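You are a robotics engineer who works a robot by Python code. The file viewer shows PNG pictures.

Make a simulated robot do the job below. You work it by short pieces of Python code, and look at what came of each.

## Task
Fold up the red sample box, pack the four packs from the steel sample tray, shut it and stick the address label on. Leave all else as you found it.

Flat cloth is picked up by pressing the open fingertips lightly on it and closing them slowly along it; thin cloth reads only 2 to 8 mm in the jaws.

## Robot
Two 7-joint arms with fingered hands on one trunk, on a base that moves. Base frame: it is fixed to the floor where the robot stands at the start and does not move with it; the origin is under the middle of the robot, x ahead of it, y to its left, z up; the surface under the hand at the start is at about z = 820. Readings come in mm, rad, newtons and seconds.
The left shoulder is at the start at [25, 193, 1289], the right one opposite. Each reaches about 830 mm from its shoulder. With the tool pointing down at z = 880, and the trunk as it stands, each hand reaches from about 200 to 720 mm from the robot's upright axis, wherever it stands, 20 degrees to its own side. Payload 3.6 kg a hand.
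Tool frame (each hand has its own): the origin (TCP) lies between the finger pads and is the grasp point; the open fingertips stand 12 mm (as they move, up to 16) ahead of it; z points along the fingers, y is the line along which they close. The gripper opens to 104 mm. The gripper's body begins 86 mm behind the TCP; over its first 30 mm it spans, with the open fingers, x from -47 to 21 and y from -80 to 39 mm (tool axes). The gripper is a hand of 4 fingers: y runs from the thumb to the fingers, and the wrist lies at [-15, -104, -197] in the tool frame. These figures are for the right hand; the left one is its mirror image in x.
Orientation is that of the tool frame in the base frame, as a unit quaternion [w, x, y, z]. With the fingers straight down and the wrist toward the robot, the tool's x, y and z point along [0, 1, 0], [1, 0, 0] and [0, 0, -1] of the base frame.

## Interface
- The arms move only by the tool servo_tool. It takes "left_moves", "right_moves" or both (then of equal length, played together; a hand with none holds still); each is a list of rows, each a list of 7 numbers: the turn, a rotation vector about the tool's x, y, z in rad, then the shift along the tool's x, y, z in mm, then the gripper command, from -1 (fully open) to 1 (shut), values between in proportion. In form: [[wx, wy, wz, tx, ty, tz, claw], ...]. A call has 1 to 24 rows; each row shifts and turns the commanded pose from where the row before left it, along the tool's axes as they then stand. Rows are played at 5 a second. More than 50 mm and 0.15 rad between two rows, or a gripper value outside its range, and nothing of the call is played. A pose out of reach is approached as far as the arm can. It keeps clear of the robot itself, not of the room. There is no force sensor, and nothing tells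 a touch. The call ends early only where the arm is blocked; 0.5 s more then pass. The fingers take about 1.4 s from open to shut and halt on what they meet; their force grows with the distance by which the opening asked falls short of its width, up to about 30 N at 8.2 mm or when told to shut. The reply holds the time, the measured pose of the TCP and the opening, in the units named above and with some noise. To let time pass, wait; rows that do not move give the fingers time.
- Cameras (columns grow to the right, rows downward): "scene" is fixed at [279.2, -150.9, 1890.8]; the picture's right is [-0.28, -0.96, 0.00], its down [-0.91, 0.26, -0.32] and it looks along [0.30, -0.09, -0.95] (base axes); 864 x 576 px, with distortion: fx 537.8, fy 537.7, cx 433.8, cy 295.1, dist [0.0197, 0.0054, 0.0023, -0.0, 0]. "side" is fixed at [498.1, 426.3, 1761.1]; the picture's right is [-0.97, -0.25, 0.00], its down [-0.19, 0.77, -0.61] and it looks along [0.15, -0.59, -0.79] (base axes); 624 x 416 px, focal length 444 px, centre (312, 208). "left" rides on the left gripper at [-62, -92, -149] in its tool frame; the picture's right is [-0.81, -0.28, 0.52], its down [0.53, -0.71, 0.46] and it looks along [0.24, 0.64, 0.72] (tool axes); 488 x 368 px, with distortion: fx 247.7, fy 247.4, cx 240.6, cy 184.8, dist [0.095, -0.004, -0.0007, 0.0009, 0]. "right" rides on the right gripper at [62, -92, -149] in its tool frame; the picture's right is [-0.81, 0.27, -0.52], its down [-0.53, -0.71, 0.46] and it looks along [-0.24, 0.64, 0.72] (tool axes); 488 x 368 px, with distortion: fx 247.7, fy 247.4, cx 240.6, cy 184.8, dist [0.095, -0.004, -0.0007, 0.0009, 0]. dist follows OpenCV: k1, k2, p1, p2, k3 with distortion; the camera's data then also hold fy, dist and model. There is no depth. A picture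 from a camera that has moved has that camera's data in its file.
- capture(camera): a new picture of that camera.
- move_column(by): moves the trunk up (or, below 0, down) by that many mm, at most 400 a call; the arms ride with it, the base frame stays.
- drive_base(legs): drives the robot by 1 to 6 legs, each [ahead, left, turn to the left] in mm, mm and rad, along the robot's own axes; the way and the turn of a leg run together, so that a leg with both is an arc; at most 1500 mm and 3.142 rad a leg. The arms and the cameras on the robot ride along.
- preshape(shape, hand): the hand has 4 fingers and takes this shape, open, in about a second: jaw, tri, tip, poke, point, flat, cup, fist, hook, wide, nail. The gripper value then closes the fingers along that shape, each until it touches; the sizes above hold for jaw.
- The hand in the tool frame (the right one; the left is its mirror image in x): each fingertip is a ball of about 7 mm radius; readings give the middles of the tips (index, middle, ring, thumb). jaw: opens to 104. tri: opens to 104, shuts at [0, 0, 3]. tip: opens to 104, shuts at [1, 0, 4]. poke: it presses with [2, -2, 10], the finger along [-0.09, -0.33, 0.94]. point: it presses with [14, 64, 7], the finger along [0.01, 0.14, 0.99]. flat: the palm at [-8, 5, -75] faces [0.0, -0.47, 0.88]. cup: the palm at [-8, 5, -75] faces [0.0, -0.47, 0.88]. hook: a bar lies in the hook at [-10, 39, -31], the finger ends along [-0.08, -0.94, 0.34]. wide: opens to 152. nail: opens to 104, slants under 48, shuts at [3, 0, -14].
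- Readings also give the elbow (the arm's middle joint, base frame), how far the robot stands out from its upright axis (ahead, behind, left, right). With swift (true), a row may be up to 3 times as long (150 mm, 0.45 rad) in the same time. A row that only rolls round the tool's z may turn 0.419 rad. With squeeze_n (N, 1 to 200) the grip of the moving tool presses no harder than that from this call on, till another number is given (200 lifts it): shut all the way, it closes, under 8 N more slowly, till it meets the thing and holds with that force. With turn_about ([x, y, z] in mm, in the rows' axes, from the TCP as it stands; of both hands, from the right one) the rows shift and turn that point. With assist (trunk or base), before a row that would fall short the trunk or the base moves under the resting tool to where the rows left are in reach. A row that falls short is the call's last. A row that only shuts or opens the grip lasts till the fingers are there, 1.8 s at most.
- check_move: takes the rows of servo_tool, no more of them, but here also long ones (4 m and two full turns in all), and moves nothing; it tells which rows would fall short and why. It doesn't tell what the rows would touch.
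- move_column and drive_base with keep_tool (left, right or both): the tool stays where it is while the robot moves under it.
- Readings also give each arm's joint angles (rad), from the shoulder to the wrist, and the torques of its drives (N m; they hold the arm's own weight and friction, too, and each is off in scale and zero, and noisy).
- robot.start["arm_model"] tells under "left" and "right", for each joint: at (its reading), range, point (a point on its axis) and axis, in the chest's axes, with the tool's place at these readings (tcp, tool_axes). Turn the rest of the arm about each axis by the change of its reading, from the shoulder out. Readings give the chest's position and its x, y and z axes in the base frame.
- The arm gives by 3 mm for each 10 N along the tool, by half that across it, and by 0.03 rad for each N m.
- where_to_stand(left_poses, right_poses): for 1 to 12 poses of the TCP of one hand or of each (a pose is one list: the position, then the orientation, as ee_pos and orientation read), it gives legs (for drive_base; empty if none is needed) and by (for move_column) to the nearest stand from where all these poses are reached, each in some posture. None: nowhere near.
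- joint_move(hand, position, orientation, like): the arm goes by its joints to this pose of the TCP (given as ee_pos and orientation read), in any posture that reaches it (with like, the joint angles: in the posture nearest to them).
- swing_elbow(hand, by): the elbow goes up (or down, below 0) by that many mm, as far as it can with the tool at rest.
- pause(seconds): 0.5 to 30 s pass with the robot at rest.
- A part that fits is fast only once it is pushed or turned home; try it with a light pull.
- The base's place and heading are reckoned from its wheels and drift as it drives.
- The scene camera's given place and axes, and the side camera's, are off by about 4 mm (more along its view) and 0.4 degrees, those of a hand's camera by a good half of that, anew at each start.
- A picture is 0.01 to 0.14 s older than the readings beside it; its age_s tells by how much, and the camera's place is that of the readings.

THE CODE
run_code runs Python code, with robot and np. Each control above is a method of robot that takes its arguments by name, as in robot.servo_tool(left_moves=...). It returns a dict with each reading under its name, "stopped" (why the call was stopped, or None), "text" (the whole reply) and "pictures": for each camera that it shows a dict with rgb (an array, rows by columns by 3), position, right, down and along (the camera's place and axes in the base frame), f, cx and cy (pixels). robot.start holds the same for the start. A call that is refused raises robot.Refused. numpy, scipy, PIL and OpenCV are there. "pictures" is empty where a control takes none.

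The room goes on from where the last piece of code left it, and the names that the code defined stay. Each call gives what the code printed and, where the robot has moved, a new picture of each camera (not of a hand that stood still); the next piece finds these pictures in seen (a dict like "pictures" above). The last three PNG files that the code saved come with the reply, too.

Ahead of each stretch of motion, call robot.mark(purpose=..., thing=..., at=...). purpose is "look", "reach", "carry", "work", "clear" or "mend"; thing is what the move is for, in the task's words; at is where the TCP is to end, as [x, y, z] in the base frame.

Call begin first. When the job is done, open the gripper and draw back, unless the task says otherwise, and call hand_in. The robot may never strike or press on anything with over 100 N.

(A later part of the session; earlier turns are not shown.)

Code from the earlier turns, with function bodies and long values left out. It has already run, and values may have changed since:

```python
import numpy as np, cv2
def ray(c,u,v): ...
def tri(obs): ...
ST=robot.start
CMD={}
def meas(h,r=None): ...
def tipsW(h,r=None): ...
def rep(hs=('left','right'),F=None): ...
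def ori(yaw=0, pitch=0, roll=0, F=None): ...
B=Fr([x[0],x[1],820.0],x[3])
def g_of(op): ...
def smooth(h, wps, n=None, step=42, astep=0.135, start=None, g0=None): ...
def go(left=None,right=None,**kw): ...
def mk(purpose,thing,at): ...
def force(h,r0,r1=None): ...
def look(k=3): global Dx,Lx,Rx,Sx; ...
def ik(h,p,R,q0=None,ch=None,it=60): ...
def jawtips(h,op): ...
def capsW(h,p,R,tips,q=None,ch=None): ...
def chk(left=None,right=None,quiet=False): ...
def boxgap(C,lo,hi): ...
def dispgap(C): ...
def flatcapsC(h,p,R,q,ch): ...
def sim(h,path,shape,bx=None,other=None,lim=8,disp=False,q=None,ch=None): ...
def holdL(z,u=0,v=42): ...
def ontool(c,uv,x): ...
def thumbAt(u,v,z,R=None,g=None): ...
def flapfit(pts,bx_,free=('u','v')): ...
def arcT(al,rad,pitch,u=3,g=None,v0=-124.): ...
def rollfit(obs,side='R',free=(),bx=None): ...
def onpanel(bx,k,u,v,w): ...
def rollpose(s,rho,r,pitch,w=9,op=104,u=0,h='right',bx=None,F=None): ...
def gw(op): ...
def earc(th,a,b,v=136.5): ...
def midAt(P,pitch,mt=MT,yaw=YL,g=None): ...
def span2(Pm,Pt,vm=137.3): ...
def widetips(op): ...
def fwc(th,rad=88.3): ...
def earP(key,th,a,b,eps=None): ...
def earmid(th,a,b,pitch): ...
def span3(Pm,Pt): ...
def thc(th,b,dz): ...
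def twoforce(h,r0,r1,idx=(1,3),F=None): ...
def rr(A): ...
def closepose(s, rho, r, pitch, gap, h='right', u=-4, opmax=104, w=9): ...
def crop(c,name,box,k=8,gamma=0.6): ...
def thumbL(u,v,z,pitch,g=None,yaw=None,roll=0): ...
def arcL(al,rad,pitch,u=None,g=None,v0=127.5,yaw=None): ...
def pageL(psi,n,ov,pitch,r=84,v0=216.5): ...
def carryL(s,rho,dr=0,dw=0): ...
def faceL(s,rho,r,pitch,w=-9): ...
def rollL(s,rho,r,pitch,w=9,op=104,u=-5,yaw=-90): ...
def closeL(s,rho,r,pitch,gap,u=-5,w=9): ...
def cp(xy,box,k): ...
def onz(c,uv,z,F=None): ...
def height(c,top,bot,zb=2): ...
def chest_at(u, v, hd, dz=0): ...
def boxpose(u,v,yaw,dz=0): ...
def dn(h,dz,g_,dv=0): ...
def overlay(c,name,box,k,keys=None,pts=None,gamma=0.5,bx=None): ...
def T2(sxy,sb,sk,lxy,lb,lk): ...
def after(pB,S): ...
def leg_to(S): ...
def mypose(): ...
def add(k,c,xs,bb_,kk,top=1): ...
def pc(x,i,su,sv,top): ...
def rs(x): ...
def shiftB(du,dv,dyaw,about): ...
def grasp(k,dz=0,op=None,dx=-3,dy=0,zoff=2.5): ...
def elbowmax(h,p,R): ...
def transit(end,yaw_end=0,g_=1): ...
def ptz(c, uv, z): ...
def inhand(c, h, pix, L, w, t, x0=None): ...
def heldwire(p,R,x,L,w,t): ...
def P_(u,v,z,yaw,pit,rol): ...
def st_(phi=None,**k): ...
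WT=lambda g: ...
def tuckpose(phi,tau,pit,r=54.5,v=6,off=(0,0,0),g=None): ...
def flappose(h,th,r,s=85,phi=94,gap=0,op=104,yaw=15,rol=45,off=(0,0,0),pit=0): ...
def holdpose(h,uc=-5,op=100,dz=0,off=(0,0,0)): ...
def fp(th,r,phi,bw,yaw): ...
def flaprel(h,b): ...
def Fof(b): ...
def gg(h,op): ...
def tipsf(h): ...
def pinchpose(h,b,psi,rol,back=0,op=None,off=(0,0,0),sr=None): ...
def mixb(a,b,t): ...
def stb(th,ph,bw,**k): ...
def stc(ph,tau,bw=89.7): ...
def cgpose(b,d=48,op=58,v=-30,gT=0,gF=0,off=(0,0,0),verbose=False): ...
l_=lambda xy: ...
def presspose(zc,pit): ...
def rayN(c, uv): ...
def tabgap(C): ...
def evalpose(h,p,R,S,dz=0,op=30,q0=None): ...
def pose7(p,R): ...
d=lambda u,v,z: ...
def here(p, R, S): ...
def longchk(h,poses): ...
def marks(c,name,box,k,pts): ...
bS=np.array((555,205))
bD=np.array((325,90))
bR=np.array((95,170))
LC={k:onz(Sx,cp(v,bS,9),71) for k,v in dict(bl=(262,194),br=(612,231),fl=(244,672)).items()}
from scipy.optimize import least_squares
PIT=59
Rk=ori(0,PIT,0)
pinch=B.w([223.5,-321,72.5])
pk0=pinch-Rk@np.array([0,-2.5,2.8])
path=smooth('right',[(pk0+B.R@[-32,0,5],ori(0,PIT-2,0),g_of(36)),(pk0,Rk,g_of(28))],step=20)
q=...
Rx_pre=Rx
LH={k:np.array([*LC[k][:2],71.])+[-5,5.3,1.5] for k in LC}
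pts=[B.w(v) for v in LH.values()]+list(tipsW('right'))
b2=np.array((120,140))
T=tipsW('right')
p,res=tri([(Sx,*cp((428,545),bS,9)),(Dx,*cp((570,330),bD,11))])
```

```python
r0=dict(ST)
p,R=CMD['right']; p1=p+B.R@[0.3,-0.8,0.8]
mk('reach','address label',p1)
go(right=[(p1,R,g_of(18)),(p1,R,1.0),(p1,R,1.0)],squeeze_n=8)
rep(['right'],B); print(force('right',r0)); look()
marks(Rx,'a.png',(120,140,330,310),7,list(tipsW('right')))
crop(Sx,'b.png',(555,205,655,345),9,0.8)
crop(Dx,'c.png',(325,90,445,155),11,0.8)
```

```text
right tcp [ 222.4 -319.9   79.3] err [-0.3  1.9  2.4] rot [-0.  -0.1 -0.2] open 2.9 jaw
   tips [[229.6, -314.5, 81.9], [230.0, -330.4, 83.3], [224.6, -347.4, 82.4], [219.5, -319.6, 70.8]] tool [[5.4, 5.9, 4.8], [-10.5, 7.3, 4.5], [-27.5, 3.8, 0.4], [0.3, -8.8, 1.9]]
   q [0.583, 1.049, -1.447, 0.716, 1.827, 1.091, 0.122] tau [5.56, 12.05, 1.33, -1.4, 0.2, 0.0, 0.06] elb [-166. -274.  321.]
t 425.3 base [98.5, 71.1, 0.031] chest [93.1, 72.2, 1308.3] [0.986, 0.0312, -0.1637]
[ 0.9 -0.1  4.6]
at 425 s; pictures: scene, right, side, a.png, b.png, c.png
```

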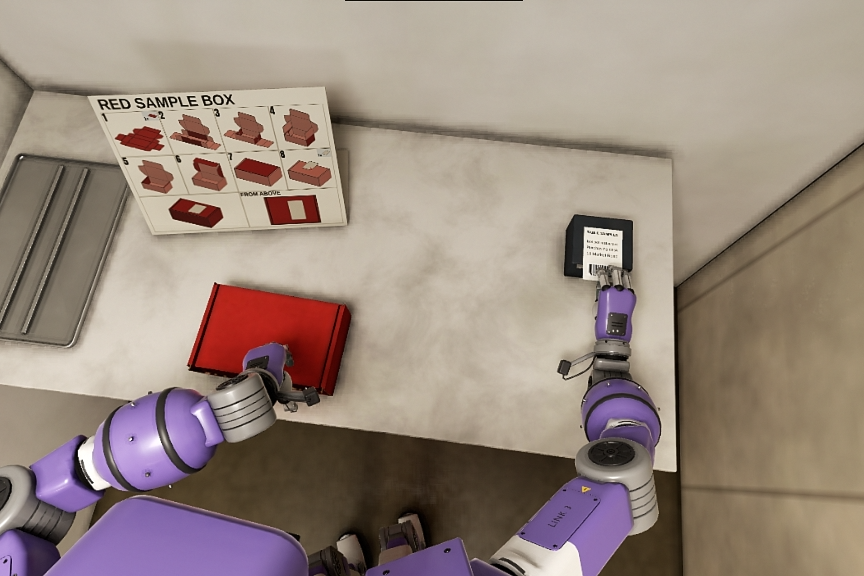

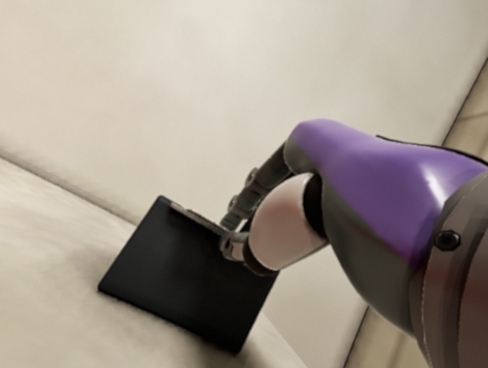

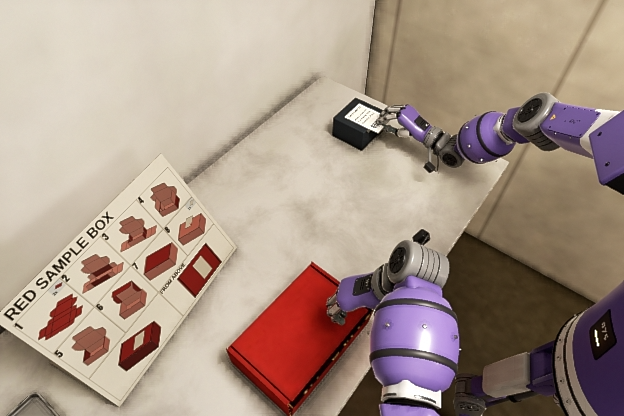

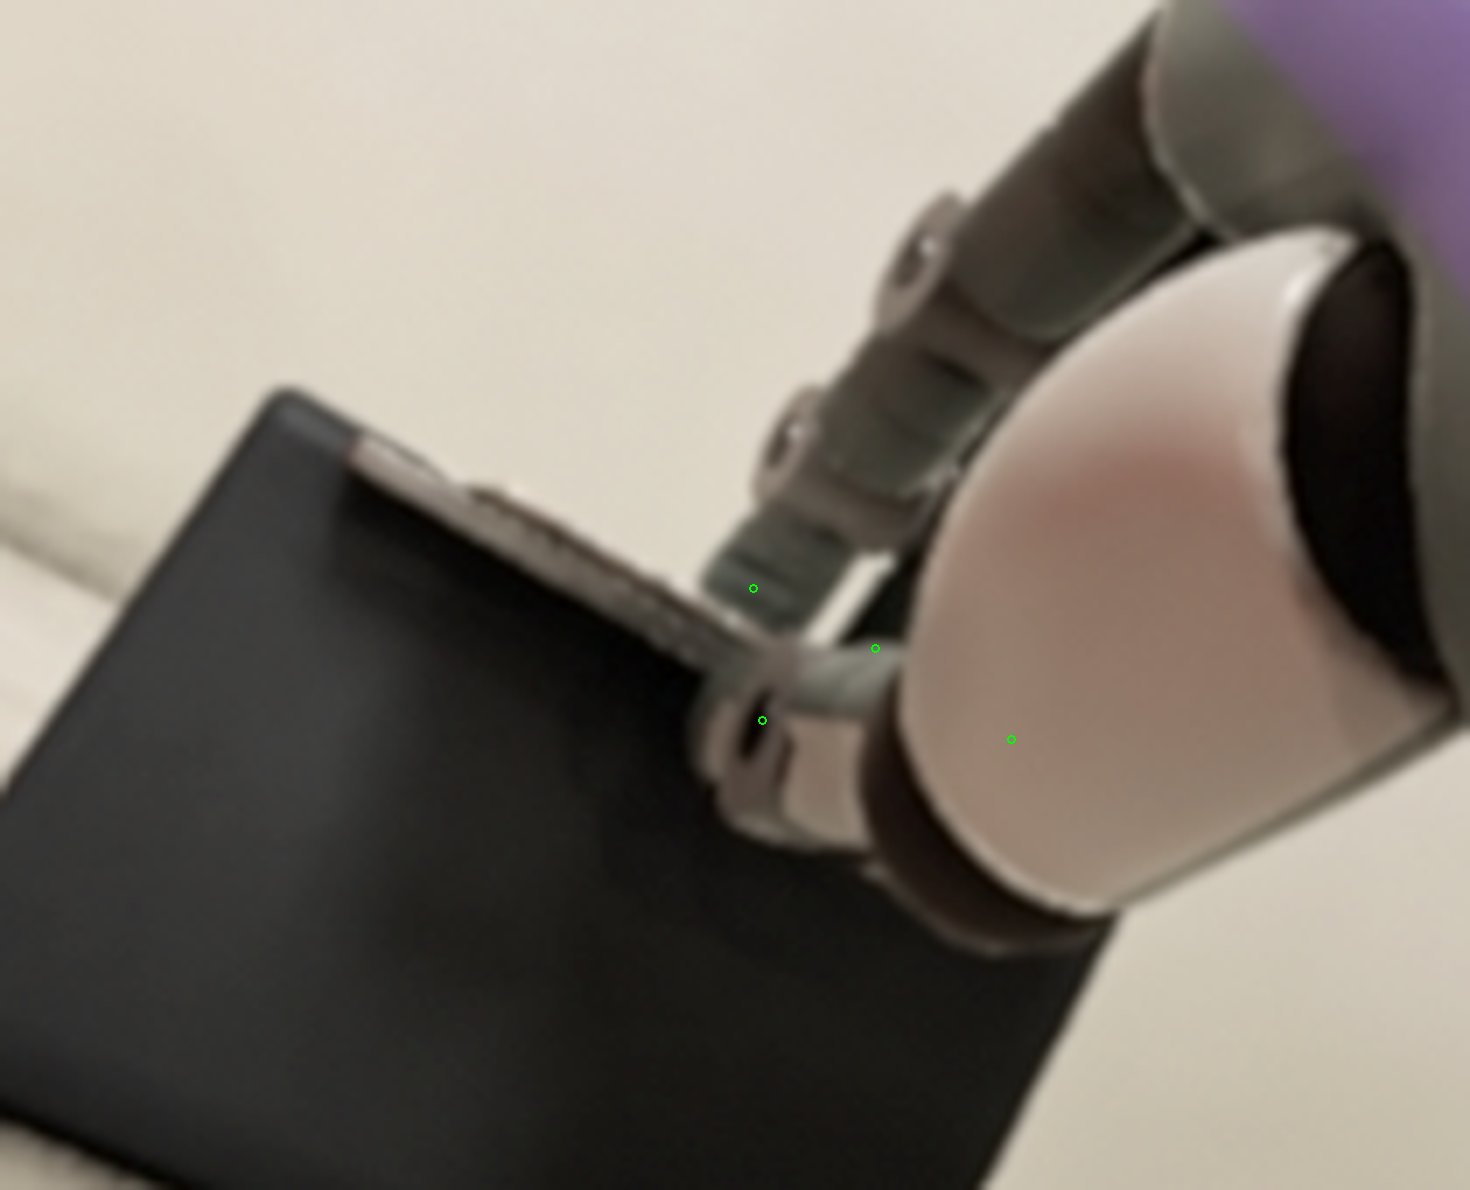

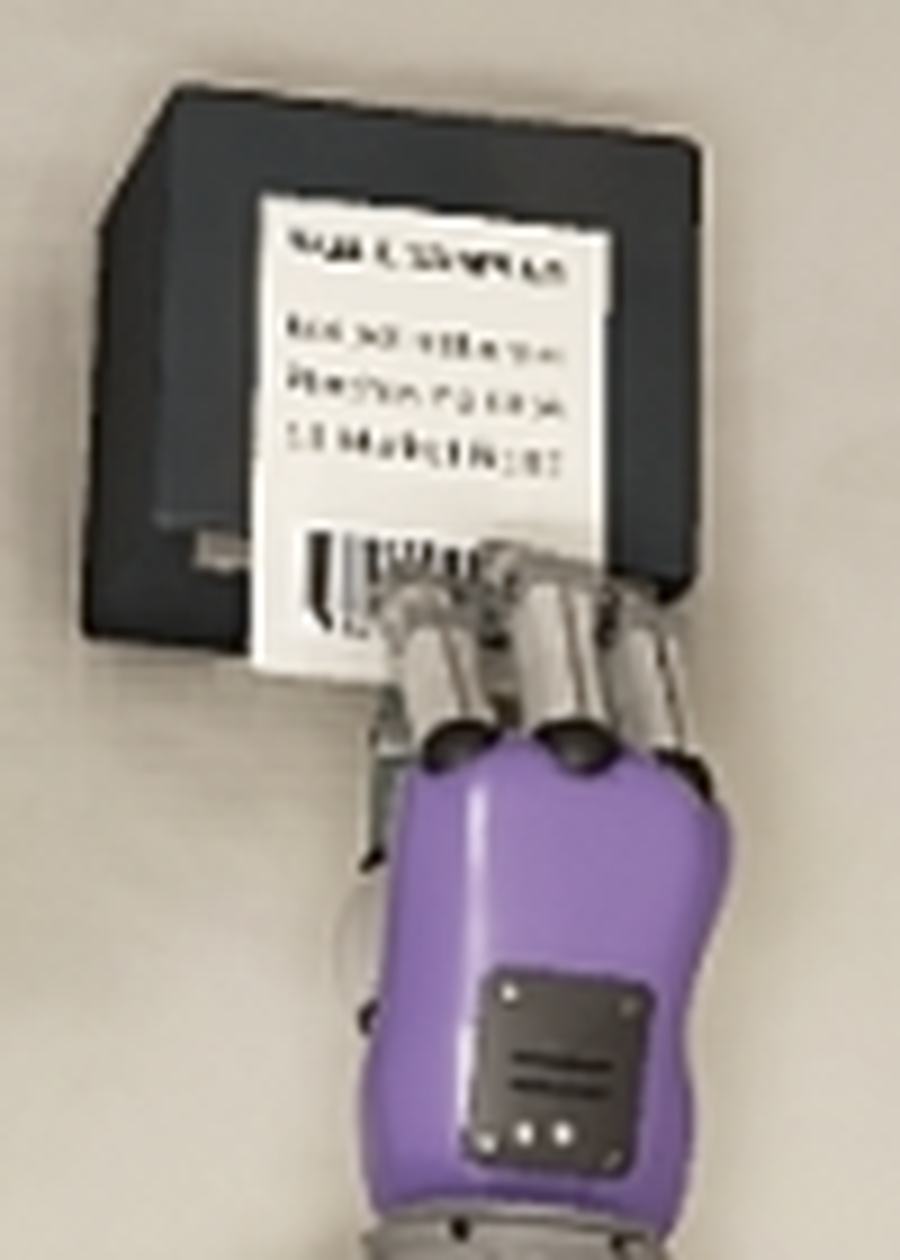

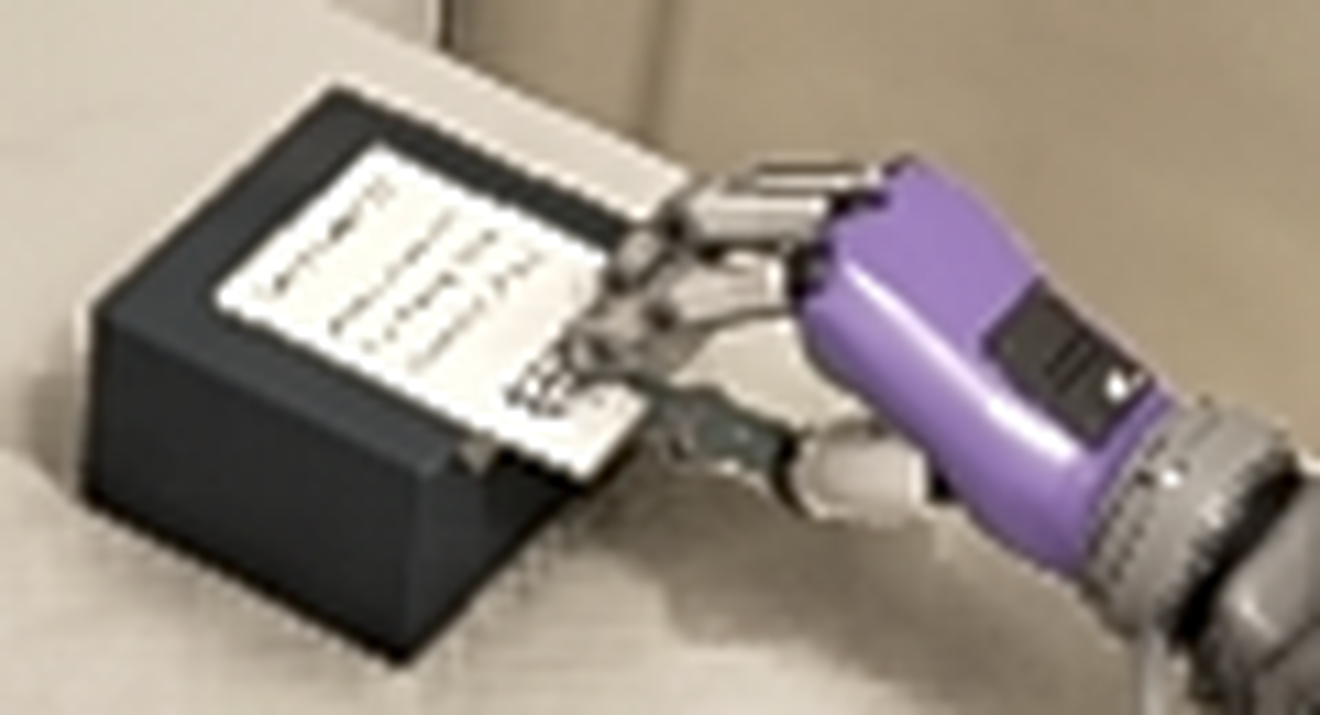

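```python
p,R=CMD['right']; PK=(p.copy(),R.copy())
path=[(p+B.R@[z*0.36,0,z],R,1.0) for z in (3,8,14,20,24)]
mk('work','peel the address label off the dispenser',path[-1][0])
go(right=path)
rep(['right'],B); print(force('right',r0)); look()
marks(Rx,'a.png',(100,140,330,330),6,list(tipsW('right')))
crop(Sx,'b.png',(555,205,655,345),9,0.8)
crop(Dx,'c.png',(325,80,445,155),11,0.8)
```

```text
right tcp [ 231.4 -321.7  101.2] err [0.1 0.1 0.3] rot [ 0.1  0.2 -0.2] open 1.6 jaw
   tips [[236.1, -316.3, 103.2], [235.8, -332.7, 103.1], [231.2, -348.5, 102.3], [229.5, -321.2, 93.7]] tool [[5.4, 4.1, 3.0], [-11.0, 3.9, 2.8], [-26.8, 0.9, -0.7], [0.5, -7.4, 2.3]]
   q [0.604, 1.129, -1.424, 0.833, 1.838, 1.052, 0.07] tau [8.03, 13.91, 3.31, -2.26, 0.24, 1.04, 0.06] elb [-162. -290.  344.]
t 426.8 base [98.5, 71.1, 0.031] chest [93.3, 72.0, 1308.3] [0.986, 0.0313, -0.164]
[-1.1 -0.5 -0. ]
at 427 s; pictures: scene, right, side, a.png, b.png, c.png
```

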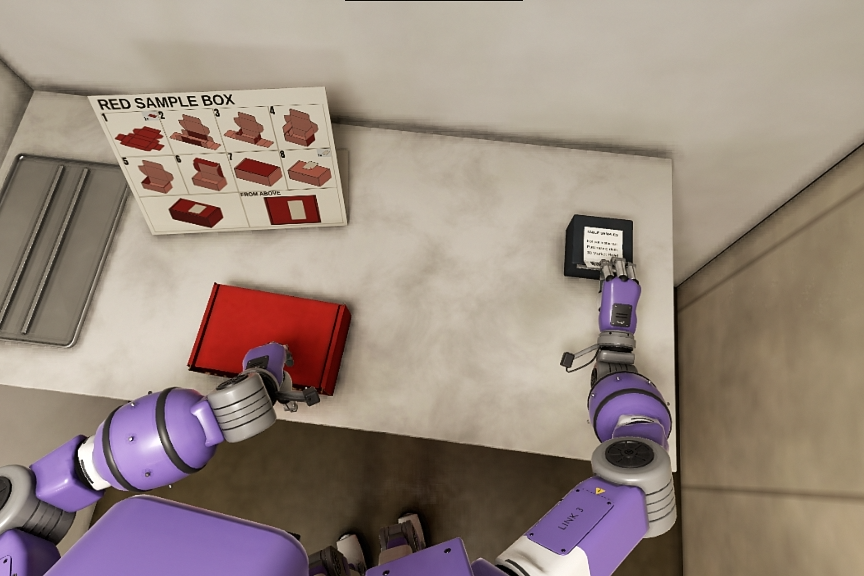

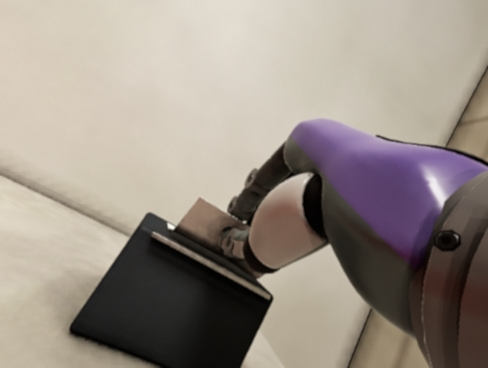

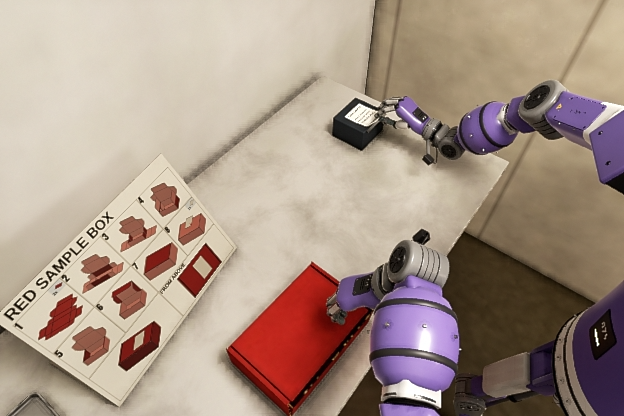

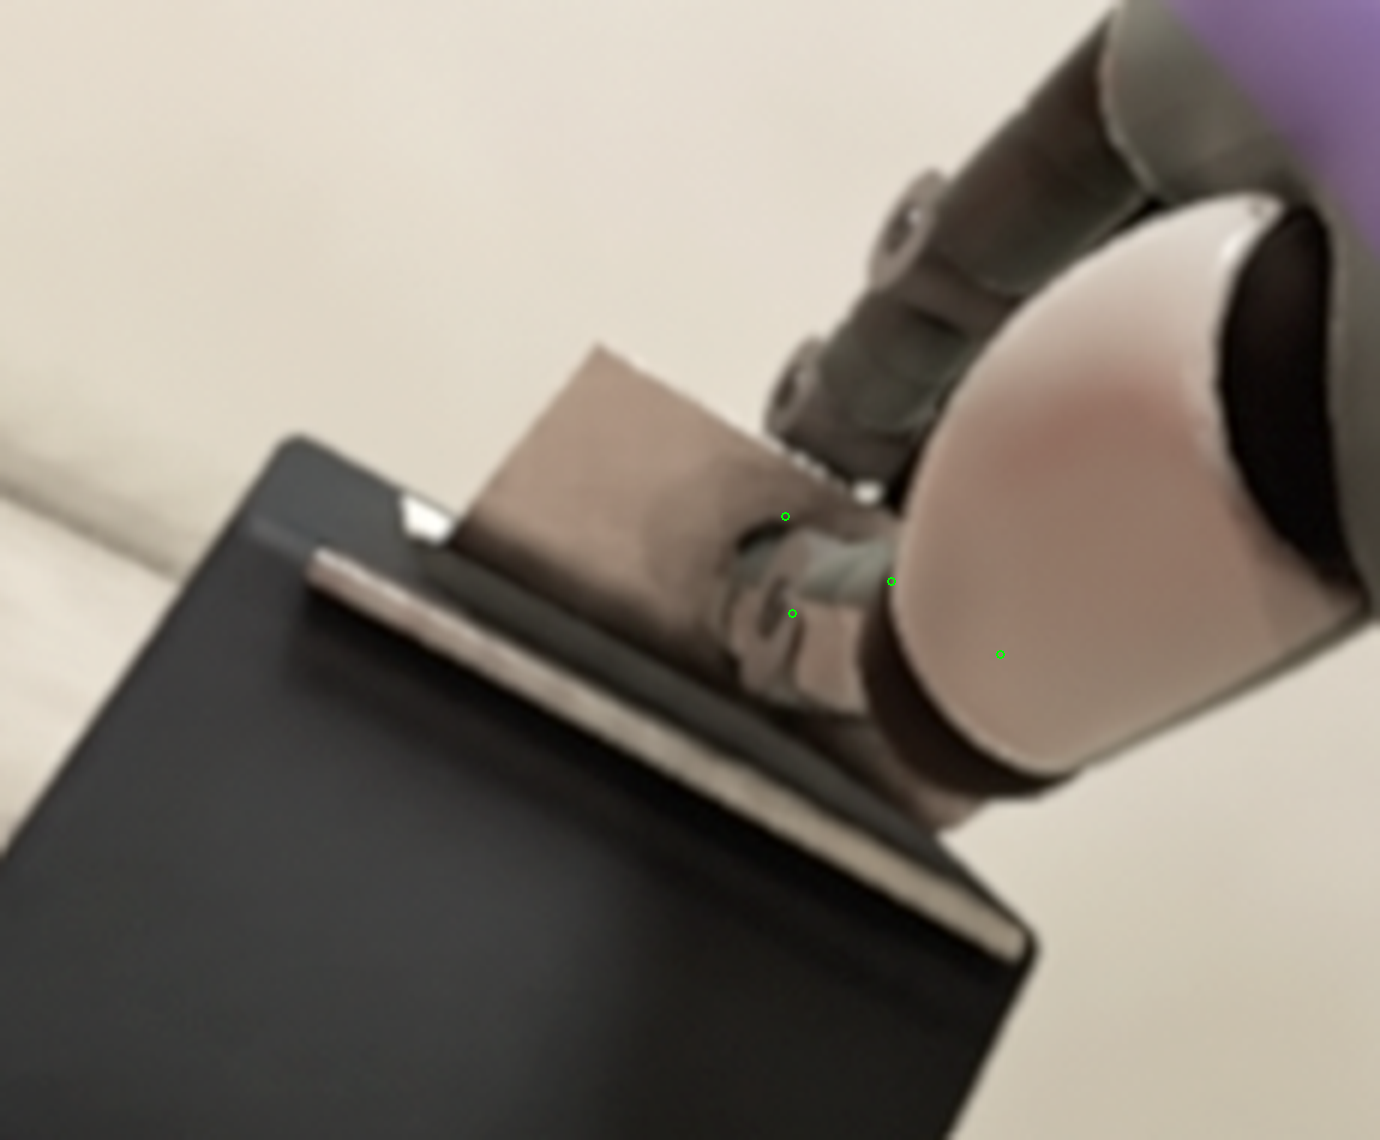

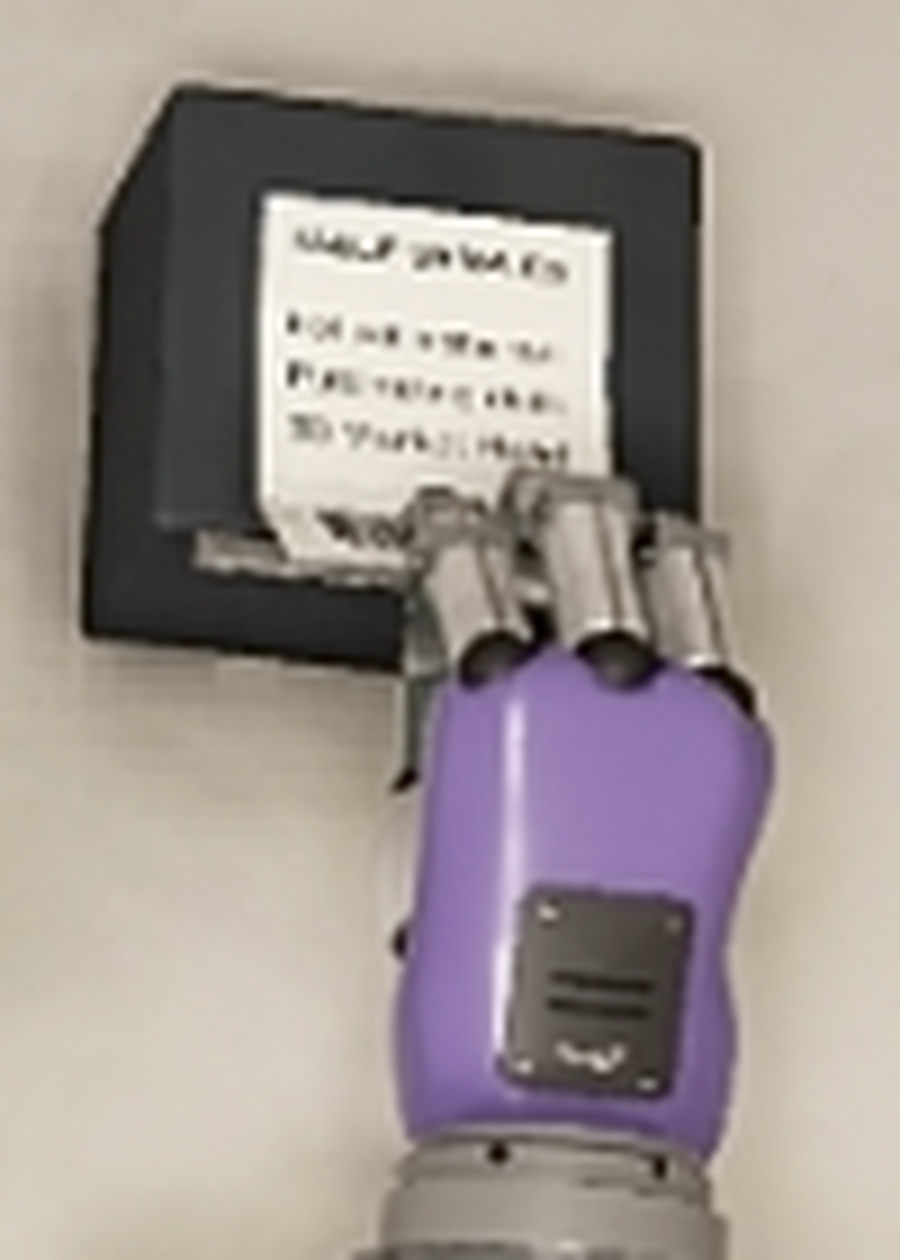

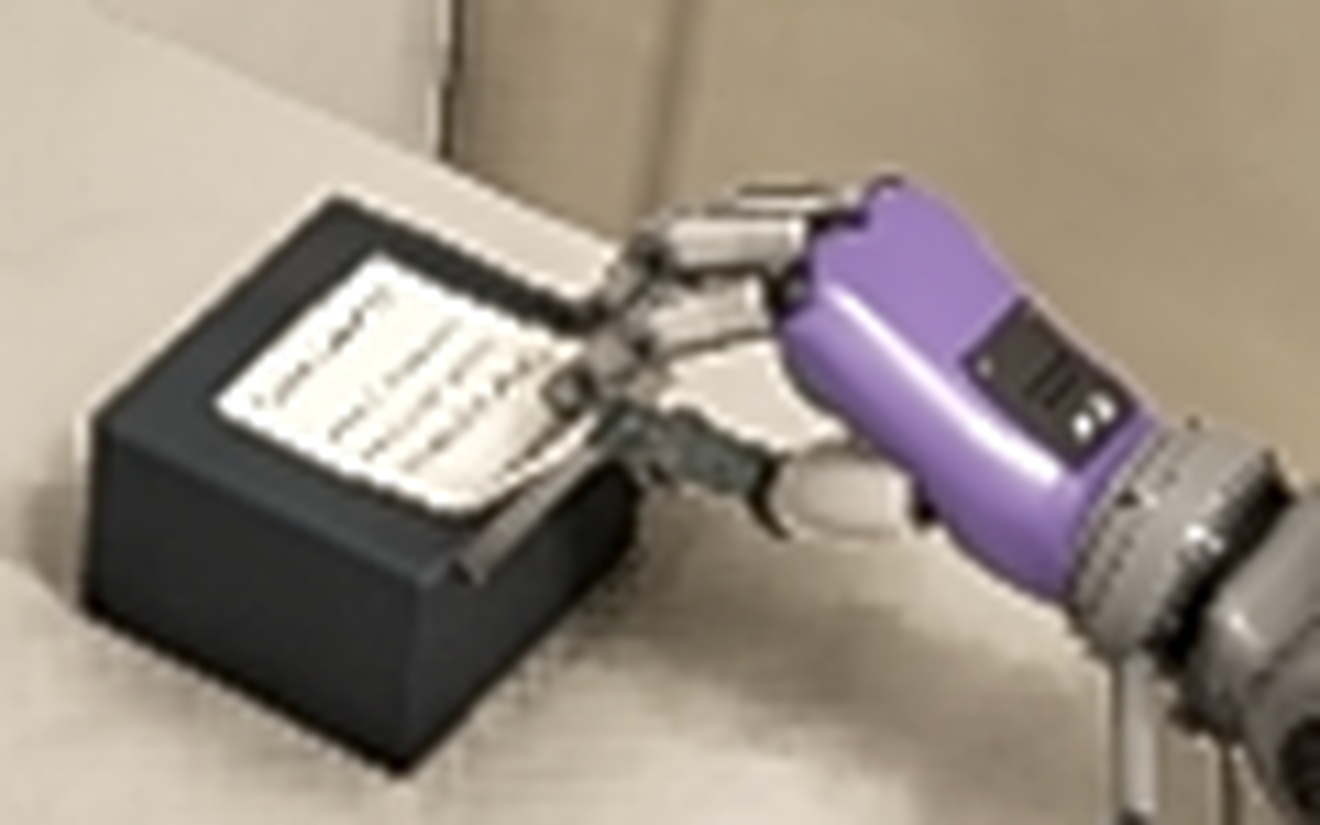

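```python
p,R=PK
path=[(p+B.R@[u,0,z],R,1.0) for u,z in ((11.5,33),(15,46),(18,60),(19,76),(17,93),(11,108),(5,117))]
mk('carry','address label',path[-1][0])
go(right=path)
rep(['right'],B); print(force('right',r0)); look()
marks(Rx,'a.png',(60,140,330,368),5,list(tipsW('right')))
crop(Sx,'b.png',(555,195,685,345),8,0.8)
crop(Dx,'c.png',(325,60,455,155),11,0.8)
```

```text
right tcp [ 227.6 -321.7  193.1] err [-0.   0.1 -0.8] rot [ 0.1  0.2 -0.3] open 1.4 jaw
   tips [[232.4, -316.4, 195.1], [232.0, -332.8, 195.0], [227.3, -348.5, 194.2], [225.8, -321.2, 185.6]] tool [[5.4, 4.1, 3.0], [-11.0, 3.9, 2.8], [-26.8, 0.9, -0.7], [0.5, -7.4, 2.3]]
   q [0.613, 1.447, -1.349, 1.29, 1.953, 1.004, -0.127] tau [7.04, 14.05, 4.87, -1.08, -0.01, 0.96, 0.05] elb [-185. -337.  428.]
t 428.7 base [98.5, 71.1, 0.031] chest [93.5, 71.8, 1308.3] [0.9859, 0.0313, -0.1641]
[-1.1 -1.8 -0.2]
at 429 s; pictures: scene, right, side, a.png, b.png, c.png
```

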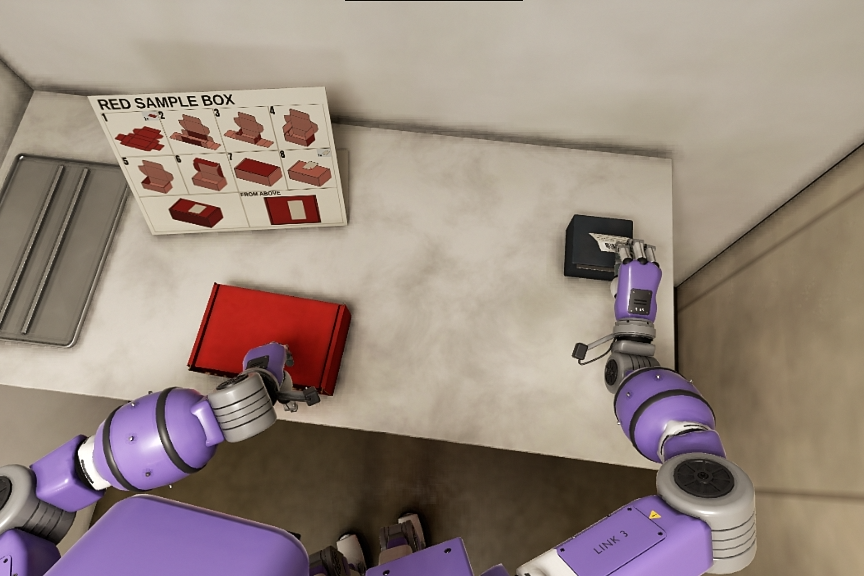

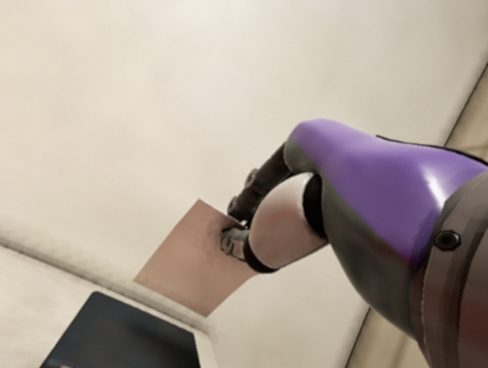

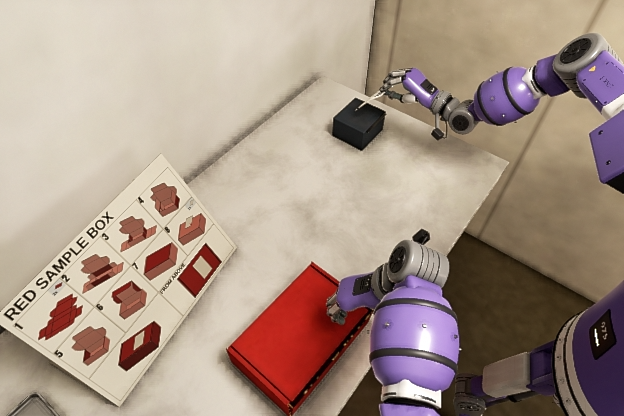

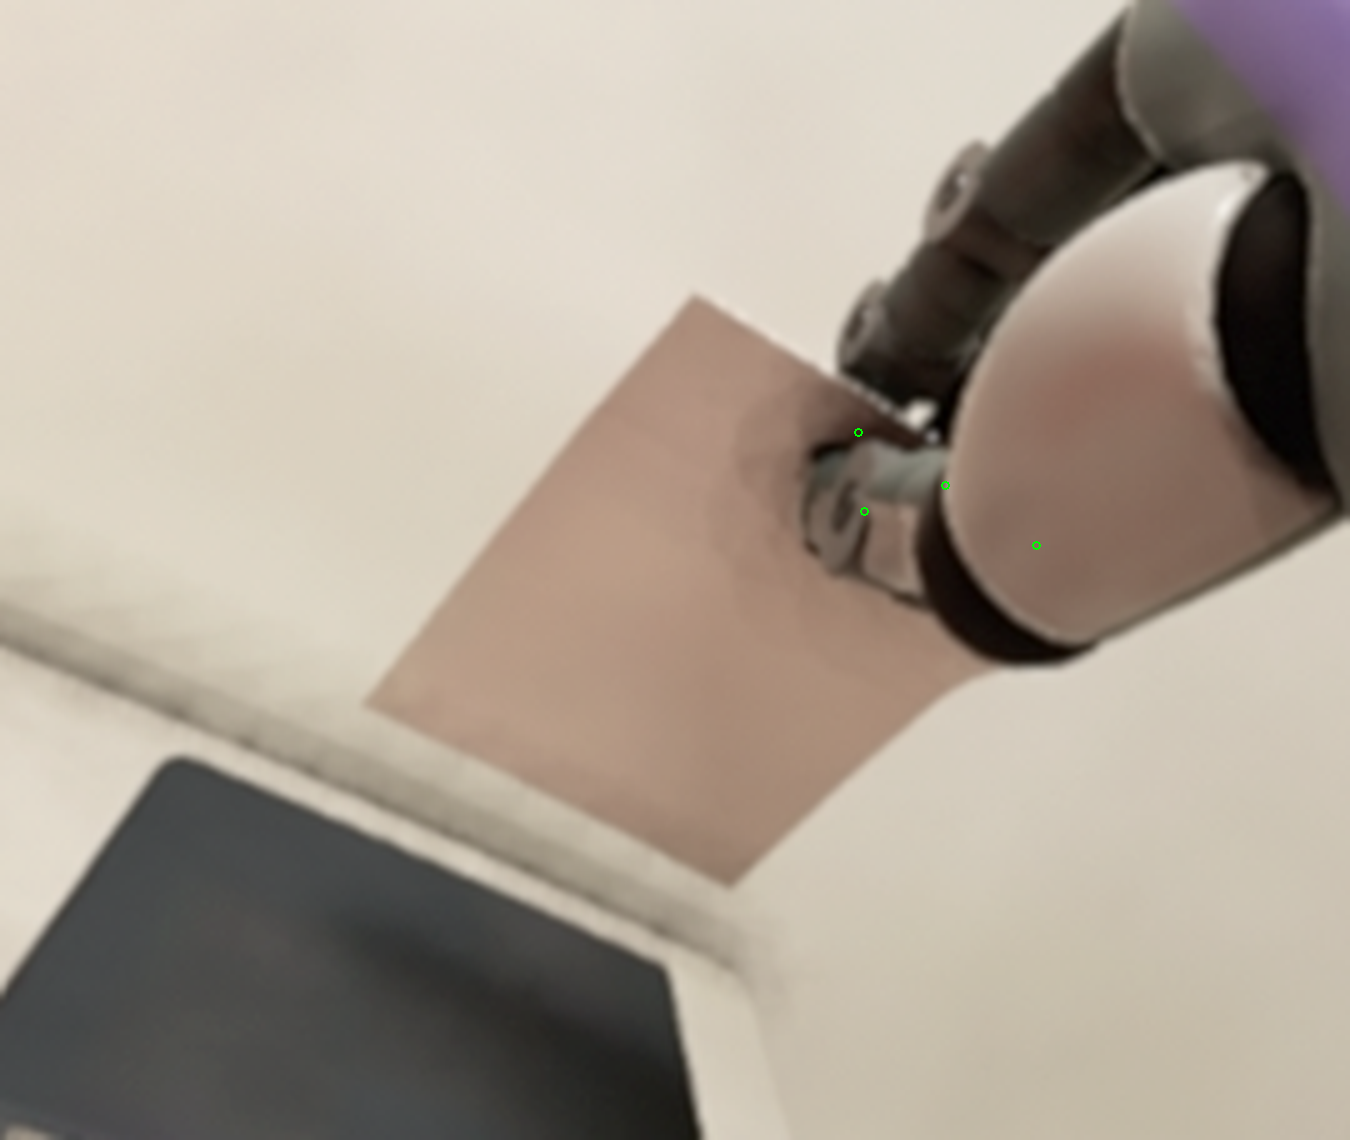

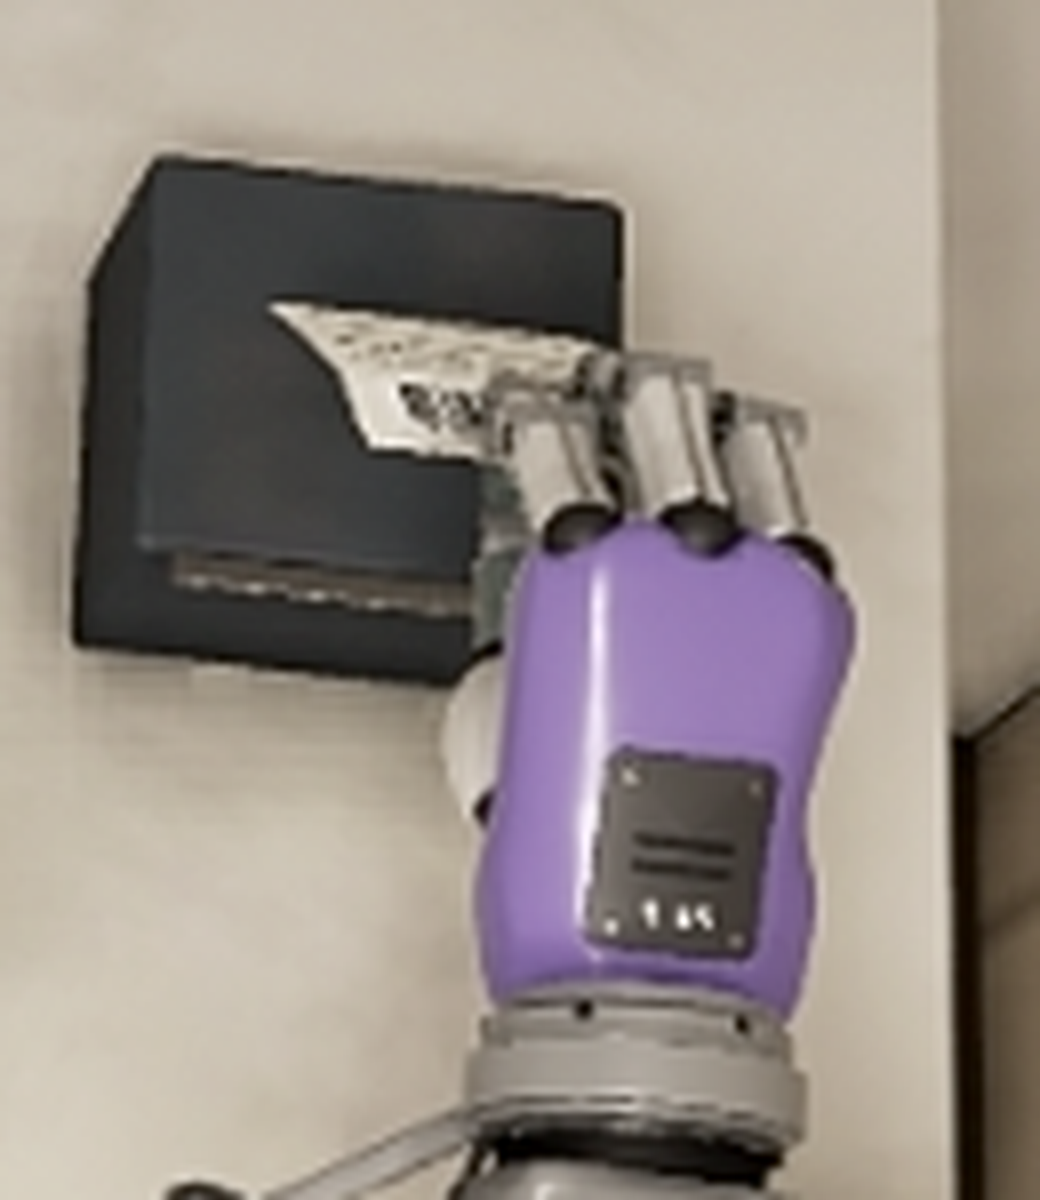

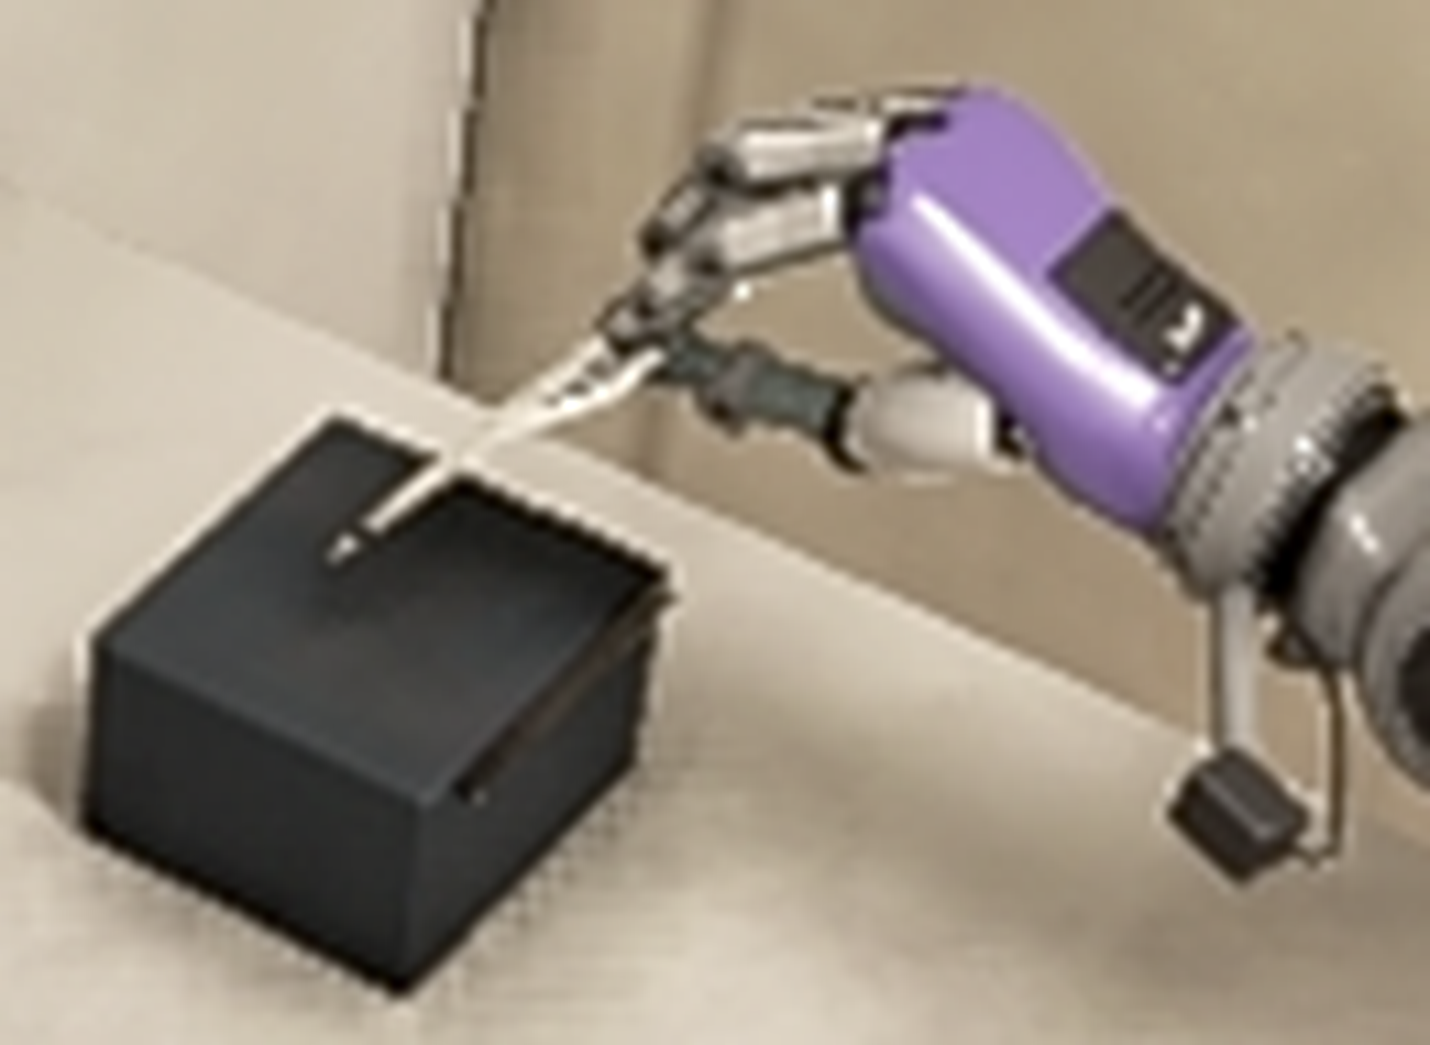

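```python
bR=np.array((60,140)); bS=np.array((555,195)); bD=np.array((325,60))
def shifted(c,off):
    c2=dict(c); c2['position']=np.array(c['position'])-B.R@np.array(off,float); return c2
Sh=shifted(Sx,(6.5,-5.2,-1.5)); Dh=shifted(Dx,(6.5,-5.2,-1.5))
pT,RT=meas('right')
for nm,o in dict(nl=[(Rx,*cp((695,293),bR,5)),(Sh,*cp((368,447),bS,8))],h1=[(Rx,*cp((600,405),bR,5)),(Sh,*cp((338,375),bS,8))],fl=[(Rx,*cp((362,704),bR,5)),(Sh,*cp((268,304),bS,8)),(Dh,*cp((328,562),bD,11))]).items():
    p,res=tri(o); print(nm,B.l(p).round(1),(B.l(p)-B.l(pT)).round(1),'tool',(RT.T@(p-pT)).round(1),res)
# far edge from its width
a=ray(Rx,*cp((362,704),bR,5)); b=ray(Rx,*cp((730,890),bR,5)); C0=np.array(Rx['position'])
pfl,_=tri([(Rx,*cp((362,704),bR,5)),(Sh,*cp((268,304),bS,8))]); 
for W in (76,77,78):
    from scipy.optimize import brentq
    ts=np.linspace(150,330,1801); dd=np.linalg.norm(C0+ts[:,None]*b-pfl,axis=1); i=np.where(np.diff(np.sign(dd-W)))[0]
    print(W,dd.min().round(1),[ (B.l(C0+ts[k]*b)-B.l(pT)).round(1) for k in i])
# assuming edge is along tool x
def f(x): return np.r_[C0+x[0]*a-(C0+x[1]*b)-77*RT[:,0]]
so=least_squares(f,[200,250]); print(so.fun.round(1),(B.l(C0+so.x[0]*a)-B.l(pT)).round(1),(B.l(C0+so.x[1]*b)-B.l(pT)).round(1))
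crop(Rx,'a.png',(120,180,270,330),9,0.6)
```

```text
nl [ 217.9 -282.7  199.4] [-9.7 39.   6.3] tool [ 39.    0.2 -11.8] [array([0.6, 0.2]), array([-0.3, -0. ])]
h1 [ 244.2 -282.2  178.9] [ 16.5  39.6 -14.2] tool [39.6 -3.7 21.3] [array([-0.9, -0.3]), array([0.4, 0.1])]
fl [ 292.5 -281.8  113.6] [ 64.8  39.9 -79.5] tool [ 40.2 -34.5  96.5] [array([-0.1, -0.4]), array([0.2, 0.1]), array([-0.1,  0.1])]
76 71.7 [array([ 17.5, -17.6, -65.9]), array([ 61.9, -36. , -80.4])]
77 71.7 [array([ 15. , -16.5, -65.1]), array([ 64.5, -37. , -81.3])]
78 71.7 [array([ 12.6, -15.5, -64.3]), array([ 66.8, -38. , -82. ])]
[ 0.4 -0.2  1.3] [ 66.3  39.6 -80.2] [ 65.5 -37.4 -81.6]
at 429 s; pictures: a.png
```

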